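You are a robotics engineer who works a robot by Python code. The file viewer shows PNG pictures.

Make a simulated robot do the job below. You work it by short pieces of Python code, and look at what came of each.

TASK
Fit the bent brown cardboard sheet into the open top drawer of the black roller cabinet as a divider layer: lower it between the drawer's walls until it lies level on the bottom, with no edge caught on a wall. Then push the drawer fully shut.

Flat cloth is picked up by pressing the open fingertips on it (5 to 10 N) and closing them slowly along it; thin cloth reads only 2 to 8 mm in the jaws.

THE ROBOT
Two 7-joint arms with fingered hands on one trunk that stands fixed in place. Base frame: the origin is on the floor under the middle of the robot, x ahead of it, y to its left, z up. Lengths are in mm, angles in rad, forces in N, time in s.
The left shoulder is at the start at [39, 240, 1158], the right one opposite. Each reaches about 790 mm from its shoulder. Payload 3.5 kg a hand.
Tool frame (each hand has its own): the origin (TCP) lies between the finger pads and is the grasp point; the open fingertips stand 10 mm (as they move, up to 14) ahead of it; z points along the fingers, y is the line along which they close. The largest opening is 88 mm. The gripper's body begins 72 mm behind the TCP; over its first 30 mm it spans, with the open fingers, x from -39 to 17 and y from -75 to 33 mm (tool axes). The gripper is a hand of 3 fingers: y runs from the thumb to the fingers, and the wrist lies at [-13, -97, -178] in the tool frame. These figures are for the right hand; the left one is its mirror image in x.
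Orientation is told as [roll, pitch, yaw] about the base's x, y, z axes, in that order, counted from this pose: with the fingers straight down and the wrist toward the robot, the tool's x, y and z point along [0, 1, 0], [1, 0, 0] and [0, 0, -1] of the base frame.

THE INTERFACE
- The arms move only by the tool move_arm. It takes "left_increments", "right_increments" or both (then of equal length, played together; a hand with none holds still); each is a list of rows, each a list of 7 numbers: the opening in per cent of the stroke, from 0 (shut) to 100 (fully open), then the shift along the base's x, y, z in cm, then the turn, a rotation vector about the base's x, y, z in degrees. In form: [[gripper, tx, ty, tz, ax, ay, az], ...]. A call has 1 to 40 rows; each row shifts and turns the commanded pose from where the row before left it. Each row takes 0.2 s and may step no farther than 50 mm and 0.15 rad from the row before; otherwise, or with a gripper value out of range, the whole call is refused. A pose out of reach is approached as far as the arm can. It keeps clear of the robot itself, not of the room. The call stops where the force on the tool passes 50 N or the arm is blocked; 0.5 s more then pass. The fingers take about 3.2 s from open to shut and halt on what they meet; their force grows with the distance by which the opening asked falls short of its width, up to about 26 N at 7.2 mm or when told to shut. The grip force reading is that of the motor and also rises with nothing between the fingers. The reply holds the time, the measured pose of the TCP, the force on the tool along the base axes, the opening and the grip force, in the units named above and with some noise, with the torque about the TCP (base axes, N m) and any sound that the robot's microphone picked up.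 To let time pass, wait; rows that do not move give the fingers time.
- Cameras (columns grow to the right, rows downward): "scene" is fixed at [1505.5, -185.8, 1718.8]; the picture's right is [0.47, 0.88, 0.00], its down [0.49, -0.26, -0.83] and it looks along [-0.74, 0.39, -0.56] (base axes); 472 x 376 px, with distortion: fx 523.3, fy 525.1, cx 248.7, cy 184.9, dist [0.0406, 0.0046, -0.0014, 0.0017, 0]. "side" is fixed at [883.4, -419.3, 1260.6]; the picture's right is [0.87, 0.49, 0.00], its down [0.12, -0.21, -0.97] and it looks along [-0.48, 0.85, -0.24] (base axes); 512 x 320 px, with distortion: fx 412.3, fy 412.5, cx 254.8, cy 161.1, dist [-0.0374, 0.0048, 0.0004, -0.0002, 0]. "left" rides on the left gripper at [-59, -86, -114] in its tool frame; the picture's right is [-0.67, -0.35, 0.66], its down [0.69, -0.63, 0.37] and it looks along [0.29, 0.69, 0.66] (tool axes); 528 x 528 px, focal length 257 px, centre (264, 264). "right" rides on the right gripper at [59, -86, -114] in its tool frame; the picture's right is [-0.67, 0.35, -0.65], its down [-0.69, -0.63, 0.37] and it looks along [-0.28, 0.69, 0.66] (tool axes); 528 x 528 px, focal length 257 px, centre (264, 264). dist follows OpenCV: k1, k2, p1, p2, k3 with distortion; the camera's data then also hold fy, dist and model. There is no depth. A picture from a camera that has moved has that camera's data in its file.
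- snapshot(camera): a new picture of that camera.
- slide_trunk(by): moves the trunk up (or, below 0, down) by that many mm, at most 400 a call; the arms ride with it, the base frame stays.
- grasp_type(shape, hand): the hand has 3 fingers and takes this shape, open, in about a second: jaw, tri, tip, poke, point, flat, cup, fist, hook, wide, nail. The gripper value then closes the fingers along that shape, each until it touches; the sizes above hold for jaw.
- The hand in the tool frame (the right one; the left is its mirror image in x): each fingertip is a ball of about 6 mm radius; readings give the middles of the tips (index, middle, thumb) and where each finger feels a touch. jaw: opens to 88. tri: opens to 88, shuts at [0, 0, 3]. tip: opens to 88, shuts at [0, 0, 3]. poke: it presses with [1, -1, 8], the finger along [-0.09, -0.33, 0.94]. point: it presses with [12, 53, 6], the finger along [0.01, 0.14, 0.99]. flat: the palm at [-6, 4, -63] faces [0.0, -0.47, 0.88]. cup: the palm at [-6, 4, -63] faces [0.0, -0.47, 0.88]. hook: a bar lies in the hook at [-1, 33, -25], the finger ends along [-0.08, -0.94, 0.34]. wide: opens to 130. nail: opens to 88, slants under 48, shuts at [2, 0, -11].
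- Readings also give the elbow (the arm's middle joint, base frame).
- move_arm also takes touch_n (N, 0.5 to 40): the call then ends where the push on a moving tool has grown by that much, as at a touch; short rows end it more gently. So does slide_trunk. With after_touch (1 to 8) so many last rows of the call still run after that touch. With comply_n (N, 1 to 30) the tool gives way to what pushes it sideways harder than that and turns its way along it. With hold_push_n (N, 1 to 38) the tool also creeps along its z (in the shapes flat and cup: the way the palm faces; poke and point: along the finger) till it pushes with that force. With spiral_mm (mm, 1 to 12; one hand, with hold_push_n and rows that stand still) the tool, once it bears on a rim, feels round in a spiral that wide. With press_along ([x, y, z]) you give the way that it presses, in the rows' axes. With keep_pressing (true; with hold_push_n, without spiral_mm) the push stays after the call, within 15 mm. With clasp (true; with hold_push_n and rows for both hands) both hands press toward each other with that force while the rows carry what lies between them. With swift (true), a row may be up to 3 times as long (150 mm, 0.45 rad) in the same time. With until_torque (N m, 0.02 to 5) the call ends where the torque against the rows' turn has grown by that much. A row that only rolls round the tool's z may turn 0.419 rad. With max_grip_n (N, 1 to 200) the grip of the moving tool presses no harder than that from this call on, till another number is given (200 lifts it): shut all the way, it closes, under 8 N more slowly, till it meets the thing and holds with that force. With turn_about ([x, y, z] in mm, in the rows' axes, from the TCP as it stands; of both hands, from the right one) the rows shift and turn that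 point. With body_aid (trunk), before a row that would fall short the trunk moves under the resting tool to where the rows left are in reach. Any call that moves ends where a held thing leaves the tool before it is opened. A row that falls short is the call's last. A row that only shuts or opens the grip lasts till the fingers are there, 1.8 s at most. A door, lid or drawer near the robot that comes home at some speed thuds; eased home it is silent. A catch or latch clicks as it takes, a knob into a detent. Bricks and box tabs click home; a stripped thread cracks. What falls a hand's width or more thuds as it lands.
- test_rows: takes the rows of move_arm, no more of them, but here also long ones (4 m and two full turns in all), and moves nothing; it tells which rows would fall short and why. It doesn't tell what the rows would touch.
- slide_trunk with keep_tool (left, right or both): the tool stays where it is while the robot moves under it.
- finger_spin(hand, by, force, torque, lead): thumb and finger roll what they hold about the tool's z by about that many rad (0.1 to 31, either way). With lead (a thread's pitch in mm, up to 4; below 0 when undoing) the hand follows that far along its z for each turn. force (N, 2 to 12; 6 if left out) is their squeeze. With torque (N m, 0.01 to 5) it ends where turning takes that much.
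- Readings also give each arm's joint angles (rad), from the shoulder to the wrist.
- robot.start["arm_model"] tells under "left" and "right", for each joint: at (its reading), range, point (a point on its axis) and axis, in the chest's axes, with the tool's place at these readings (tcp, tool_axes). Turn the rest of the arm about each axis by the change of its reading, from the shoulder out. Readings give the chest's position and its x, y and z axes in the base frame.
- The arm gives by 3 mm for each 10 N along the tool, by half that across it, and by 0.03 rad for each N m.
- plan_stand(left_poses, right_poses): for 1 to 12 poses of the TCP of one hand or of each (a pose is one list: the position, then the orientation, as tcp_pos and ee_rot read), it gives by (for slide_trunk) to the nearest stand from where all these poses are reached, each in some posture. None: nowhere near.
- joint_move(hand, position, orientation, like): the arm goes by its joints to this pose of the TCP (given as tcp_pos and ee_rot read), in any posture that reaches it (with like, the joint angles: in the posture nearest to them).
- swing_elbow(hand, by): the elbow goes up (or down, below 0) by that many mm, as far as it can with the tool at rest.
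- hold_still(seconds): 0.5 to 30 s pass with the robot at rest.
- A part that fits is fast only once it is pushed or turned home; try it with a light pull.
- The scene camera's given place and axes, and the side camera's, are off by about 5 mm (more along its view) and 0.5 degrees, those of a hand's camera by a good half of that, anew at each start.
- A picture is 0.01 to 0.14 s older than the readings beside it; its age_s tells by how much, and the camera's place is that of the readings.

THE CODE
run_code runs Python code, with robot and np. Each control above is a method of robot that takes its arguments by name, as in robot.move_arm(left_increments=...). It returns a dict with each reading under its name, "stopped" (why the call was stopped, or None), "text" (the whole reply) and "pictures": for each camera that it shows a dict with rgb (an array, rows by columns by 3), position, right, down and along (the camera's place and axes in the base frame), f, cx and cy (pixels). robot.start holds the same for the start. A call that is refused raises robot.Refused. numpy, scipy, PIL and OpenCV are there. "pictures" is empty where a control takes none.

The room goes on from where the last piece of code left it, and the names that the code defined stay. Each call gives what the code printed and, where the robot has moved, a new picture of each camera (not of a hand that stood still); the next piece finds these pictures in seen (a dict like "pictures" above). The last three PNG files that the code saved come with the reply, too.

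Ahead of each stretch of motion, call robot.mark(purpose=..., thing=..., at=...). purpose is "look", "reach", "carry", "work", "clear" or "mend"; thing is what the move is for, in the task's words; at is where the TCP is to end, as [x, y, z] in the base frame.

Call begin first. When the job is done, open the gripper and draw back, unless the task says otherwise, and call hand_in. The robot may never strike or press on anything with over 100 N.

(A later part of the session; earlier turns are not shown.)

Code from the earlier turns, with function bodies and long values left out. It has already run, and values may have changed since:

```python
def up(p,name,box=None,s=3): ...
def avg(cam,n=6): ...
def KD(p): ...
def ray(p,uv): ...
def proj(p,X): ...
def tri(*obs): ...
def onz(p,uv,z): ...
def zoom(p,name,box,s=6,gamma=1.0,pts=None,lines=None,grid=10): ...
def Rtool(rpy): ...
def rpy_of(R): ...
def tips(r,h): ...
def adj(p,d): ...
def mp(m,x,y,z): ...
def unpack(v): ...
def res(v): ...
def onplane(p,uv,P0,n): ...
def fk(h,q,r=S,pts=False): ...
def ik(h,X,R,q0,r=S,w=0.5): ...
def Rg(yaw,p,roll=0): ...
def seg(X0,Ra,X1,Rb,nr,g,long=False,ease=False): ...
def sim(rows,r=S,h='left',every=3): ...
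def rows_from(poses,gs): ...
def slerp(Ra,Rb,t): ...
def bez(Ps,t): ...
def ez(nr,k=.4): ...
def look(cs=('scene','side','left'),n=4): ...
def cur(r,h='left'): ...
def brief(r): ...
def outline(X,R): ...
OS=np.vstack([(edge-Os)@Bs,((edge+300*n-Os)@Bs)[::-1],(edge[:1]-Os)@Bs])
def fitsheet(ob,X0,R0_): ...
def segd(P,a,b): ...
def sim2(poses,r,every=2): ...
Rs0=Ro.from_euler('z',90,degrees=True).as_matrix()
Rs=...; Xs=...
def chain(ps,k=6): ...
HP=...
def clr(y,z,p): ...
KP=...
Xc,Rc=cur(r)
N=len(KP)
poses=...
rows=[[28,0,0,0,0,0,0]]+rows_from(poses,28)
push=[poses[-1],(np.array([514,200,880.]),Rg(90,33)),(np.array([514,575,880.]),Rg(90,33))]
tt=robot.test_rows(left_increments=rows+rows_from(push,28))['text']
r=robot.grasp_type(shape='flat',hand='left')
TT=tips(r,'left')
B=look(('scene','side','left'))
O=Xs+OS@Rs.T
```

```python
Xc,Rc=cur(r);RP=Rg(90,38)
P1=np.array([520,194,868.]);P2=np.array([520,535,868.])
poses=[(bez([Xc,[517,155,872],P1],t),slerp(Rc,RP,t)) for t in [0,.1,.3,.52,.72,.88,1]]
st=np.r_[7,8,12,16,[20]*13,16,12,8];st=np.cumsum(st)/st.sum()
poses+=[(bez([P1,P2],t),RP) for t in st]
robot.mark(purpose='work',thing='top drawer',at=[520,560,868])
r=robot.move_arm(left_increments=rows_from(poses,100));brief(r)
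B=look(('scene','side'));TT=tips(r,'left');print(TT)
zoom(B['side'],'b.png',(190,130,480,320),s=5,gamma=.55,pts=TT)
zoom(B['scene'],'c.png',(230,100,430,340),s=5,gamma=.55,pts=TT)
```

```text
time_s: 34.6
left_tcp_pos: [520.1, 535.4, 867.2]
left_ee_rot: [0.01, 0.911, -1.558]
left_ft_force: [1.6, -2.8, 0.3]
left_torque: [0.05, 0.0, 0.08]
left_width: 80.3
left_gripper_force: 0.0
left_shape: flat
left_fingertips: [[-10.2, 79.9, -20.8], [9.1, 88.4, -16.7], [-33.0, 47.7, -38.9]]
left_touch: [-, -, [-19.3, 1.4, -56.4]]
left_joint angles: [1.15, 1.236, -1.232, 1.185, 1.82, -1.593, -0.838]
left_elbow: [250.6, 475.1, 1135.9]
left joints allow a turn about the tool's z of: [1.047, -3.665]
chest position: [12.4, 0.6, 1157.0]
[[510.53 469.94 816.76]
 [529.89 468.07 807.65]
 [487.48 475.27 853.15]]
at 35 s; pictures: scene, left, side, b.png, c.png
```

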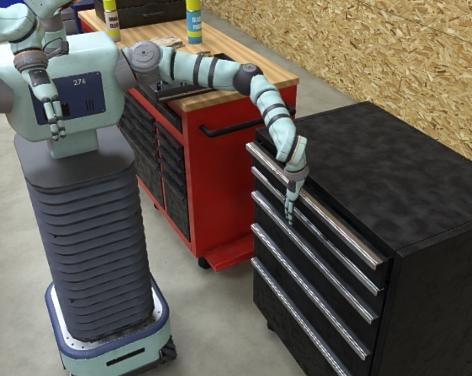

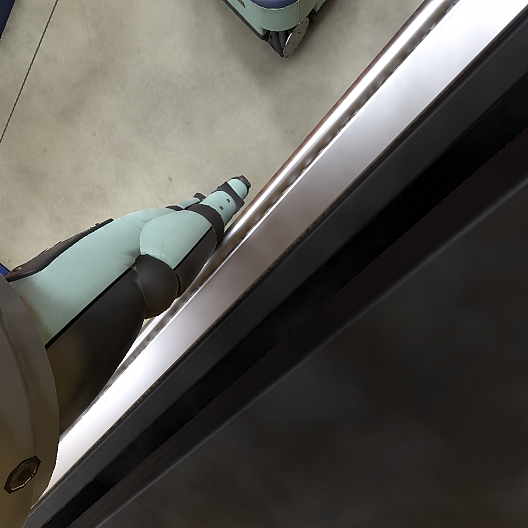

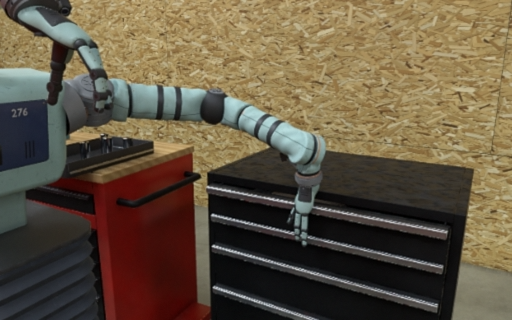

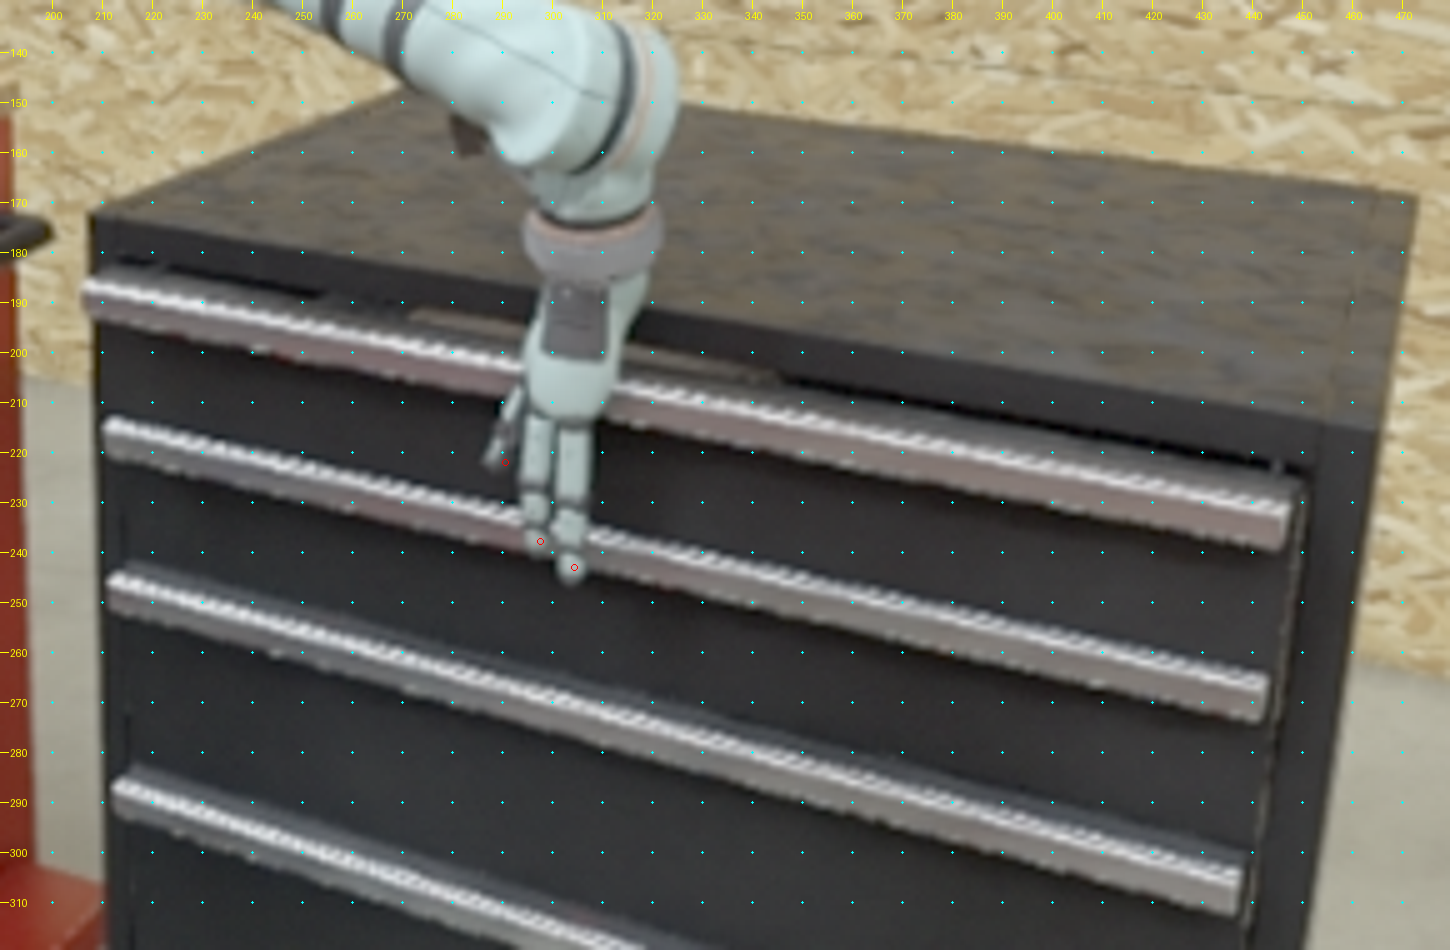

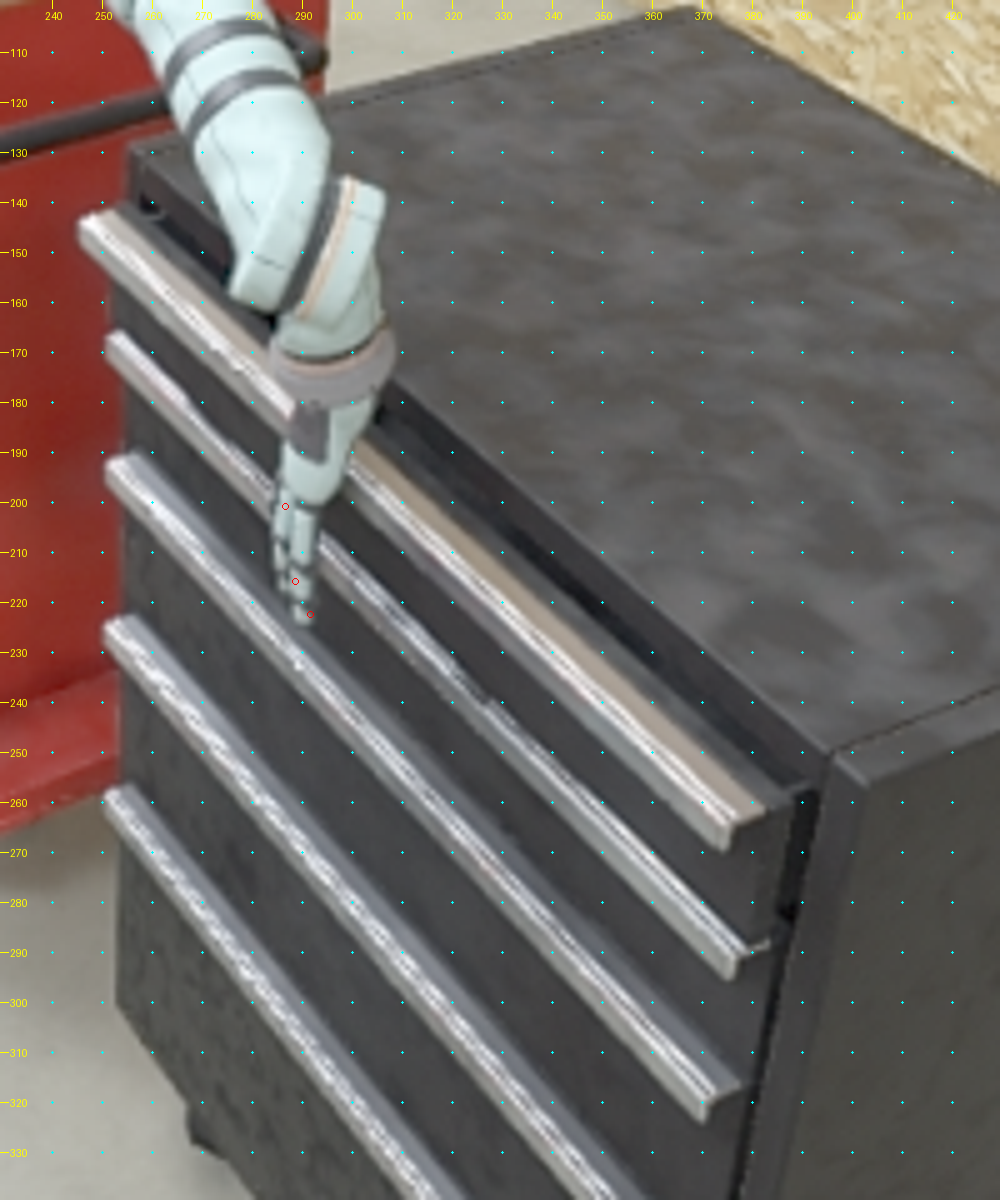

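```python
print('top handle',tri((B['scene'],(375.5,264.5)),(B['side'],(446.5,231))))
robot.mark(purpose='work',thing='top drawer',at=[520,562,868])
r=robot.move_arm(left_increments=[[100,0,.4,0,0,0,0]]*4+[[100,0,.2,0,0,0,0]]*12,touch_n=14);brief(r)
B=look(('scene','side'));TT=tips(r,'left');print(TT)
zoom(B['side'],'b.png',(400,190,480,320),s=8,gamma=.5,pts=TT)
zoom(B['scene'],'c.png',(230,100,430,340),s=5,gamma=.55,pts=TT)
```

```text
top handle (array([847.9 , 490.24, 899.35]), [array([-0.1, -0.7]), array([0.4, 0.7])])
time_s: 37.4
left_tcp_pos: [519.2, 555.8, 868.3]
left_ee_rot: [0.008, 0.916, -1.556]
left_ft_force: [-1.3, -5.9, -0.2]
left_torque: [0.2, -0.04, 0.03]
left_width: 80.3
left_gripper_force: 0.0
left_shape: flat
left_fingertips: [[-10.2, 79.9, -20.8], [9.1, 88.4, -16.7], [-32.3, 48.0, -39.5]]
left_touch: [-, -, [-20.2, 3.4, -56.5]]
left_joint angles: [1.138, 1.236, -1.216, 1.114, 1.819, -1.581, -0.913]
left_elbow: [254.1, 475.1, 1136.8]
left joints allow a turn about the tool's z of: [0.873, -3.665]
chest position: [12.8, -0.5, 1156.8]
heard: click
stopped in row 11 (left hand): the force on the tool changed by as much as was asked; the commanded pose now lies on the row's line, as far along as the tool got
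[[509.8  490.56 817.54]
 [529.16 488.8  808.4 ]
 [487.48 494.97 854.13]]
at 37 s; pictures: scene, left, side, b.png, c.png
```

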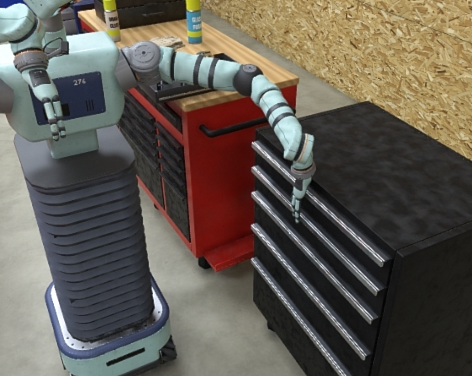

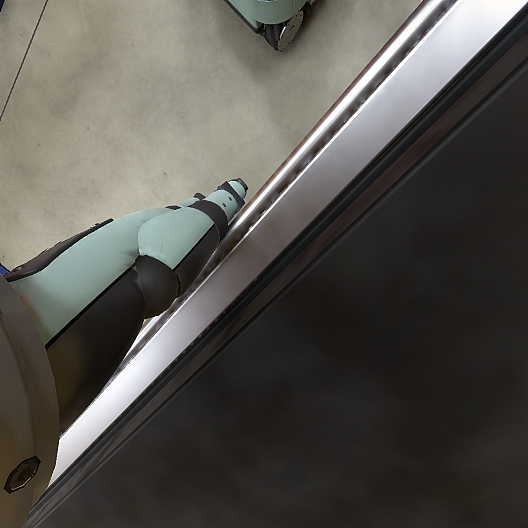

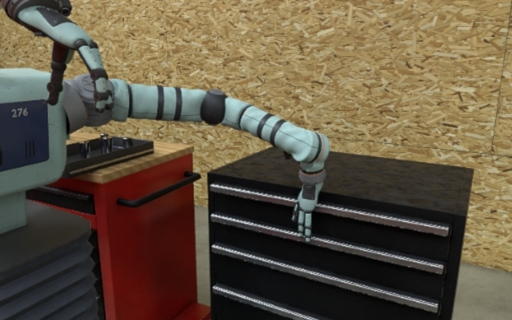

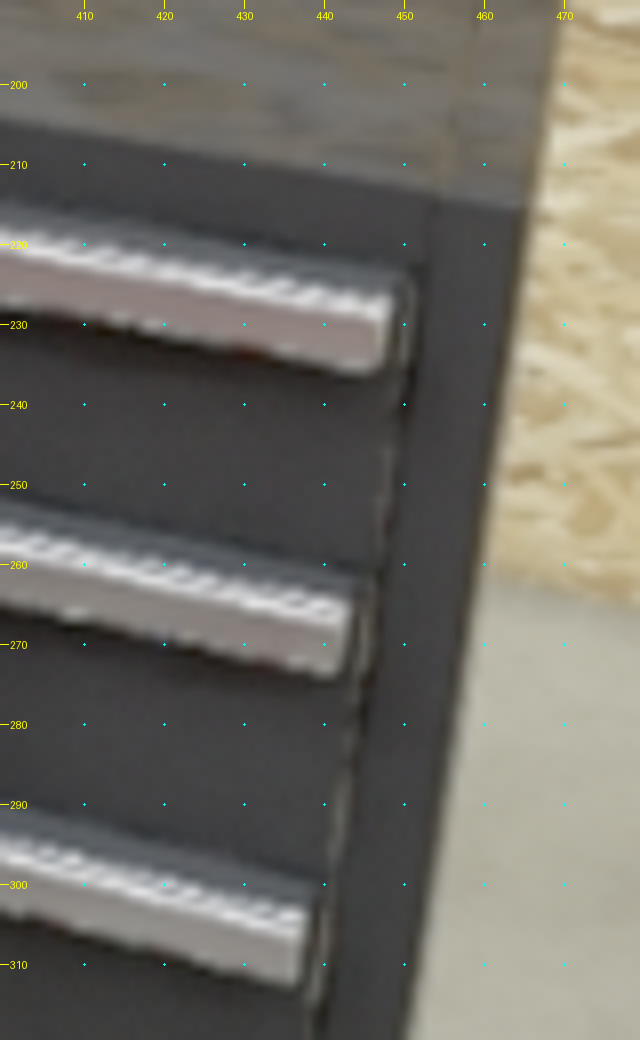

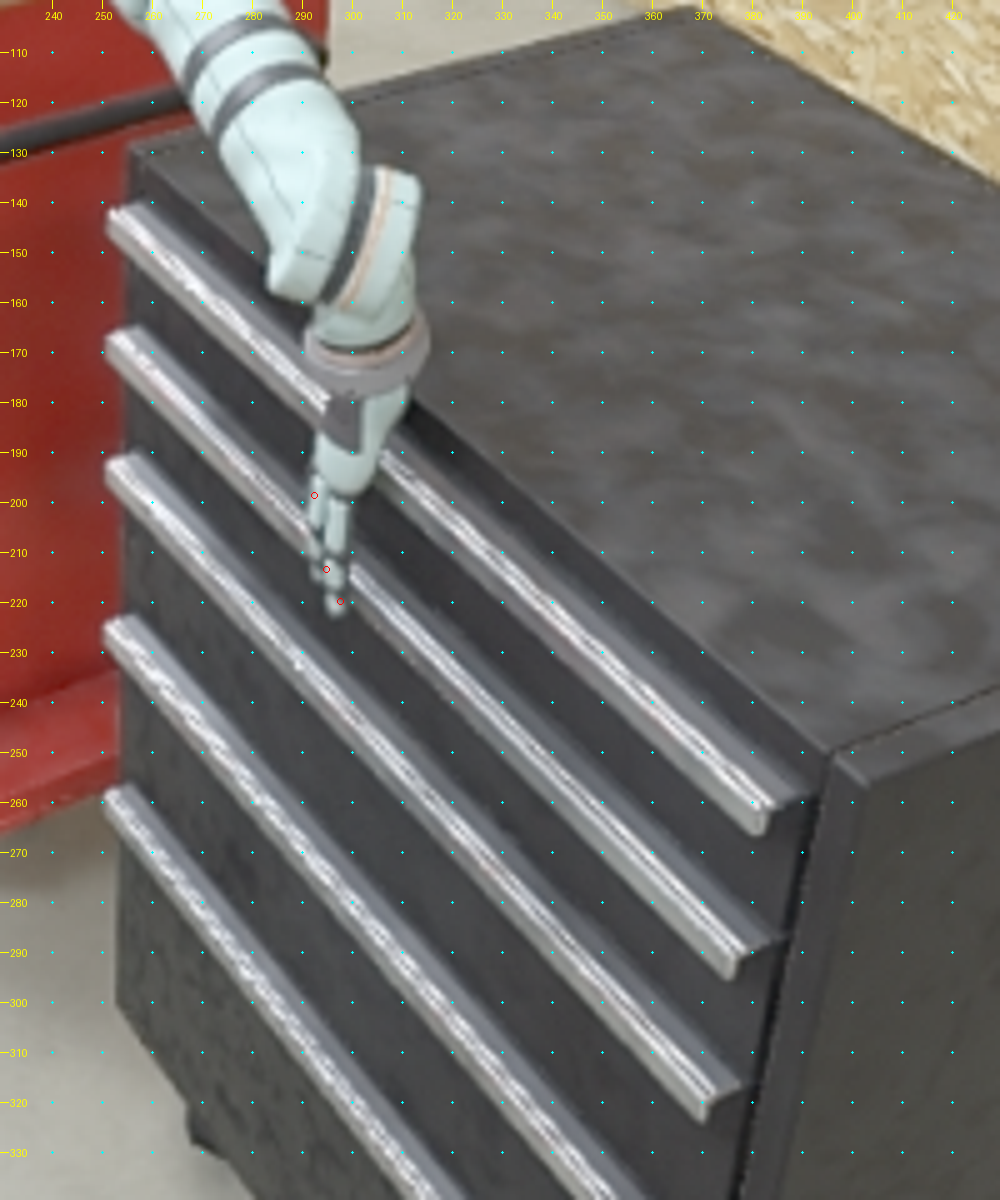

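```python
Xc,Rc=cur(r);E=Xc+[-20,-140,70]
robot.mark(purpose='clear',thing='top drawer',at=E.tolist())
r=robot.move_arm(left_increments=rows_from([(bez([Xc,Xc+[0,-70,0],E],t),Rc) for t in ez(7,.7)],100));brief(r)
B=look(('scene','side'))
print('handles',[tri((B['scene'],a),(B['side'],b))[0] for a,b in [((383,261.5),(447.7,228)),((377.5,290.3),(442.5,265.7)),((371.7,319),(437.3,304))]])
zoom(B['scene'],'c.png',(0,0,472,376),s=3,gamma=.65,grid=0)
zoom(B['side'],'b.png',(0,0,512,320),s=3,gamma=.65,grid=0)
```

```text
time_s: 39.3
left_tcp_pos: [499.6, 419.4, 937.8]
left_ee_rot: [0.008, 0.911, -1.562]
left_ft_force: [0.0, -0.7, 0.5]
left_torque: [0.0, 0.03, 0.0]
left_width: 80.3
left_gripper_force: 0.0
left_shape: flat
left_fingertips: [[-10.2, 79.9, -20.8], [9.1, 88.4, -16.7], [-33.9, 47.0, -40.5]]
left_joint angles: [1.326, 1.286, -1.269, 1.599, 1.988, -1.869, -0.353]
left_elbow: [257.2, 471.3, 1172.3]
left joints allow a turn about the tool's z of: [3.665, -3.84]
chest position: [12.3, 1.0, 1157.5]
handles [array([848.22, 511.91, 898.76]), array([848.11, 511.66, 807.23]), array([848.63, 509.43, 710.15])]
at 39 s; pictures: scene, left, side, c.png, b.png
```

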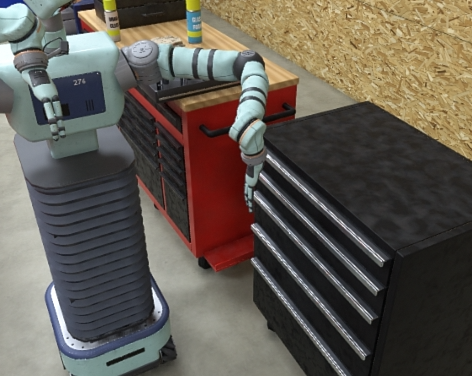

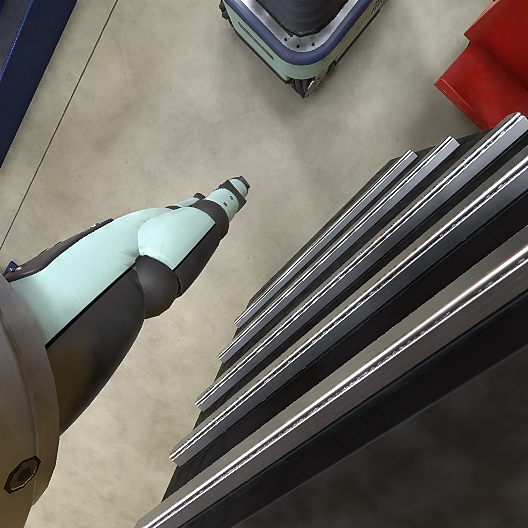

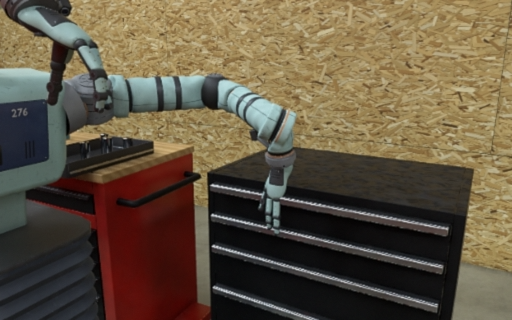

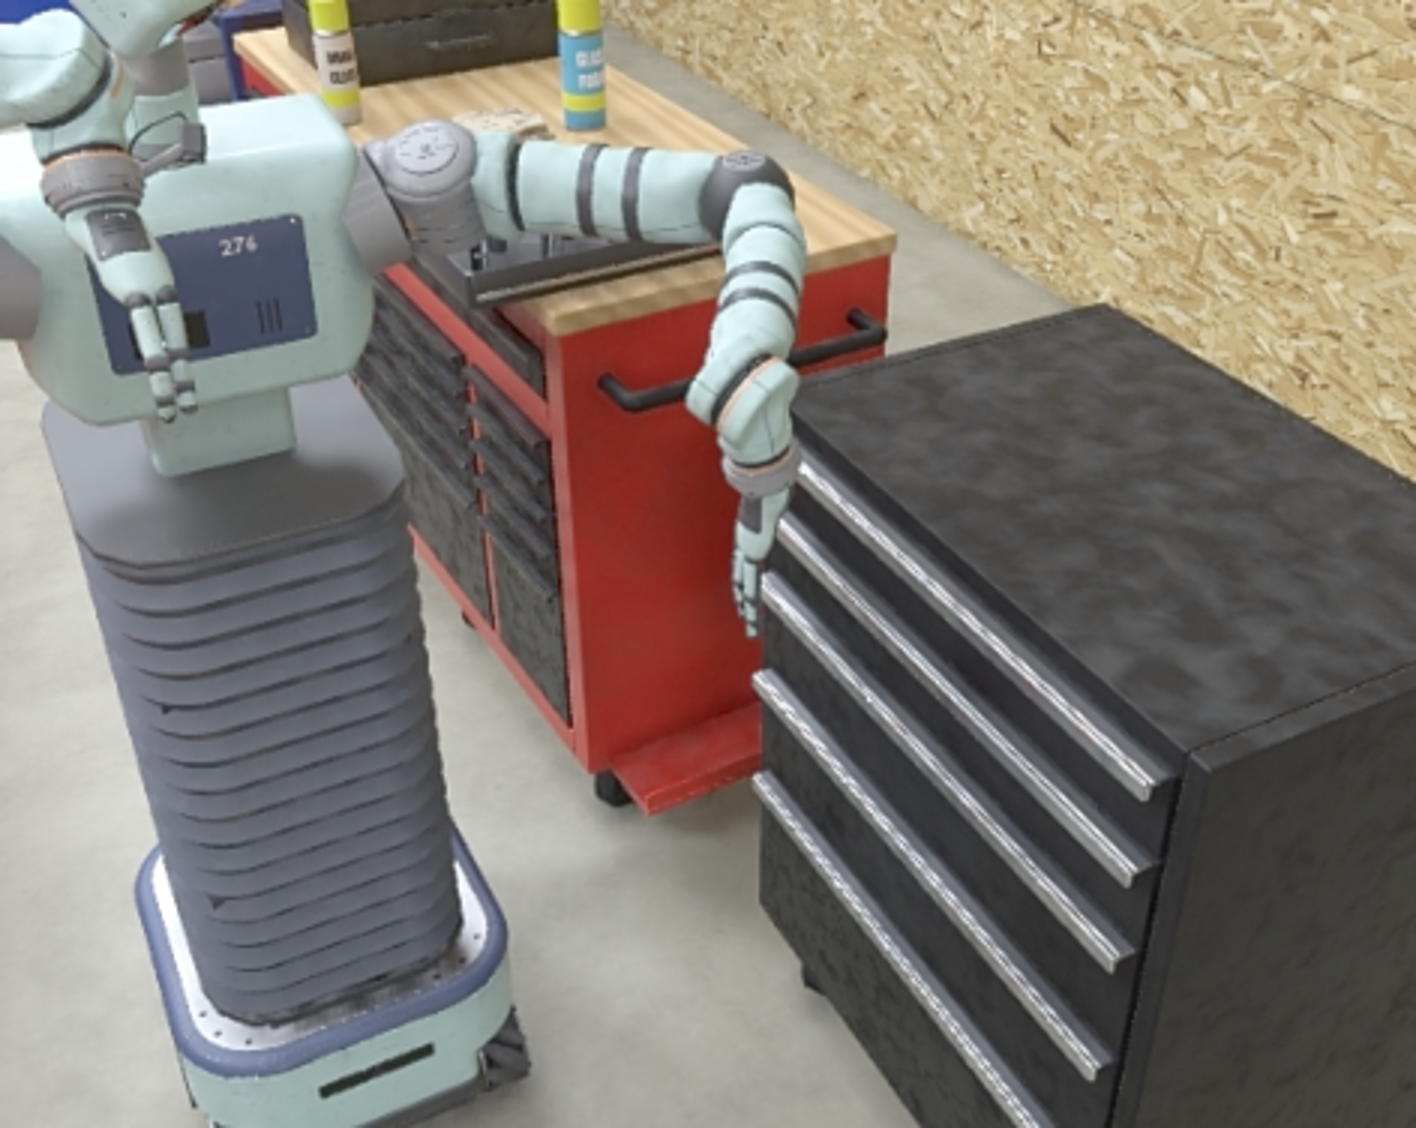

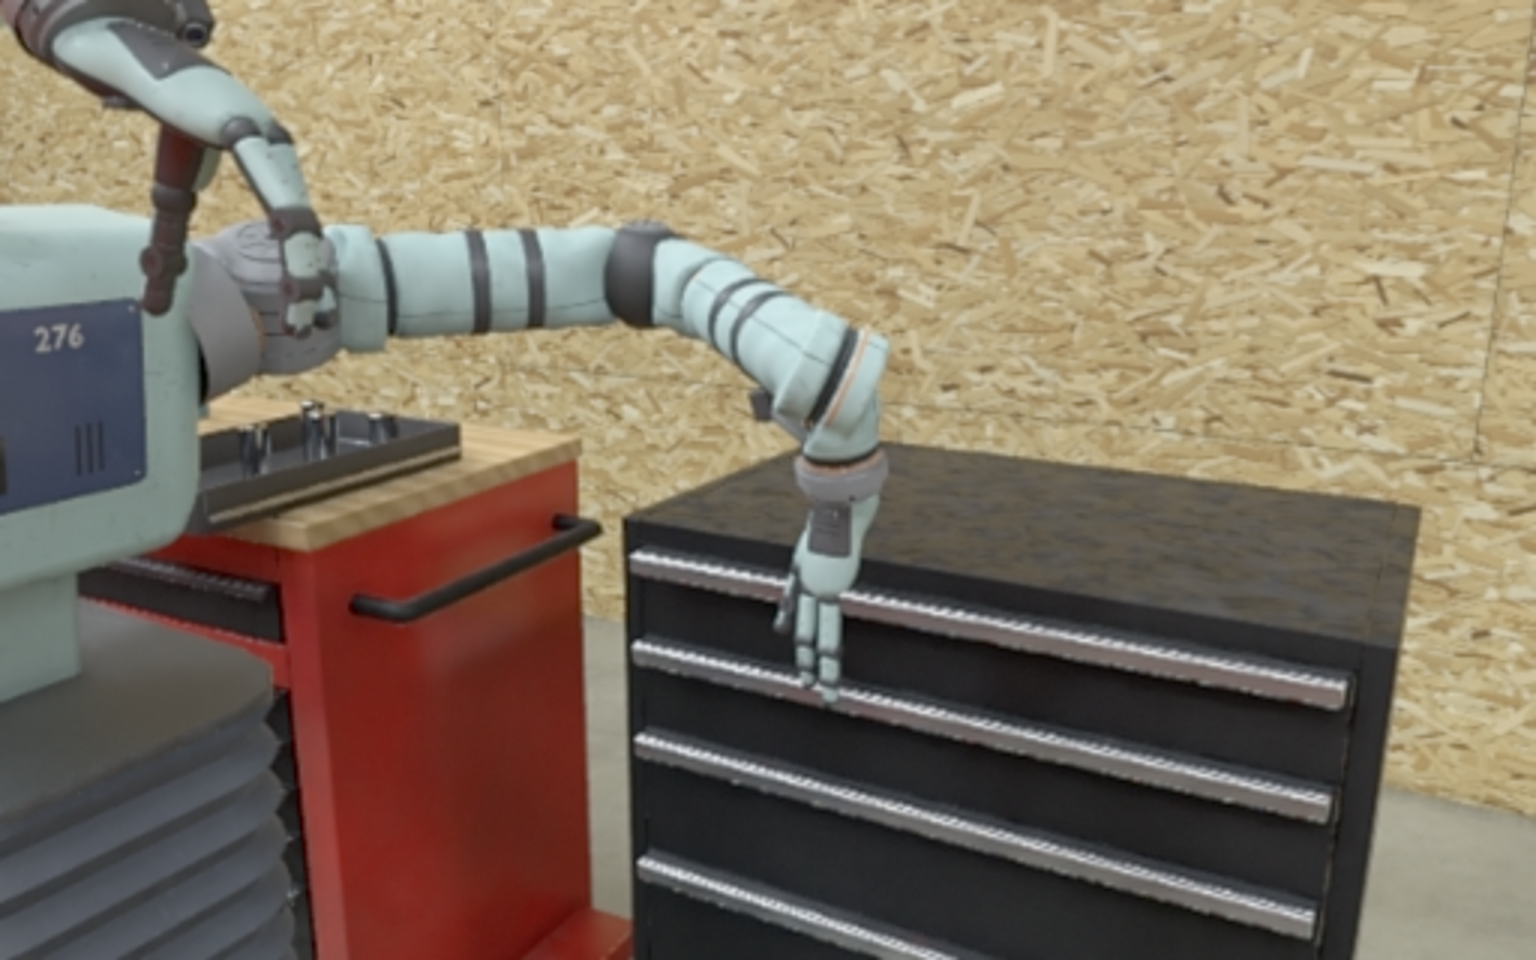

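Request:
hand_in()

```text
Handed in.
```

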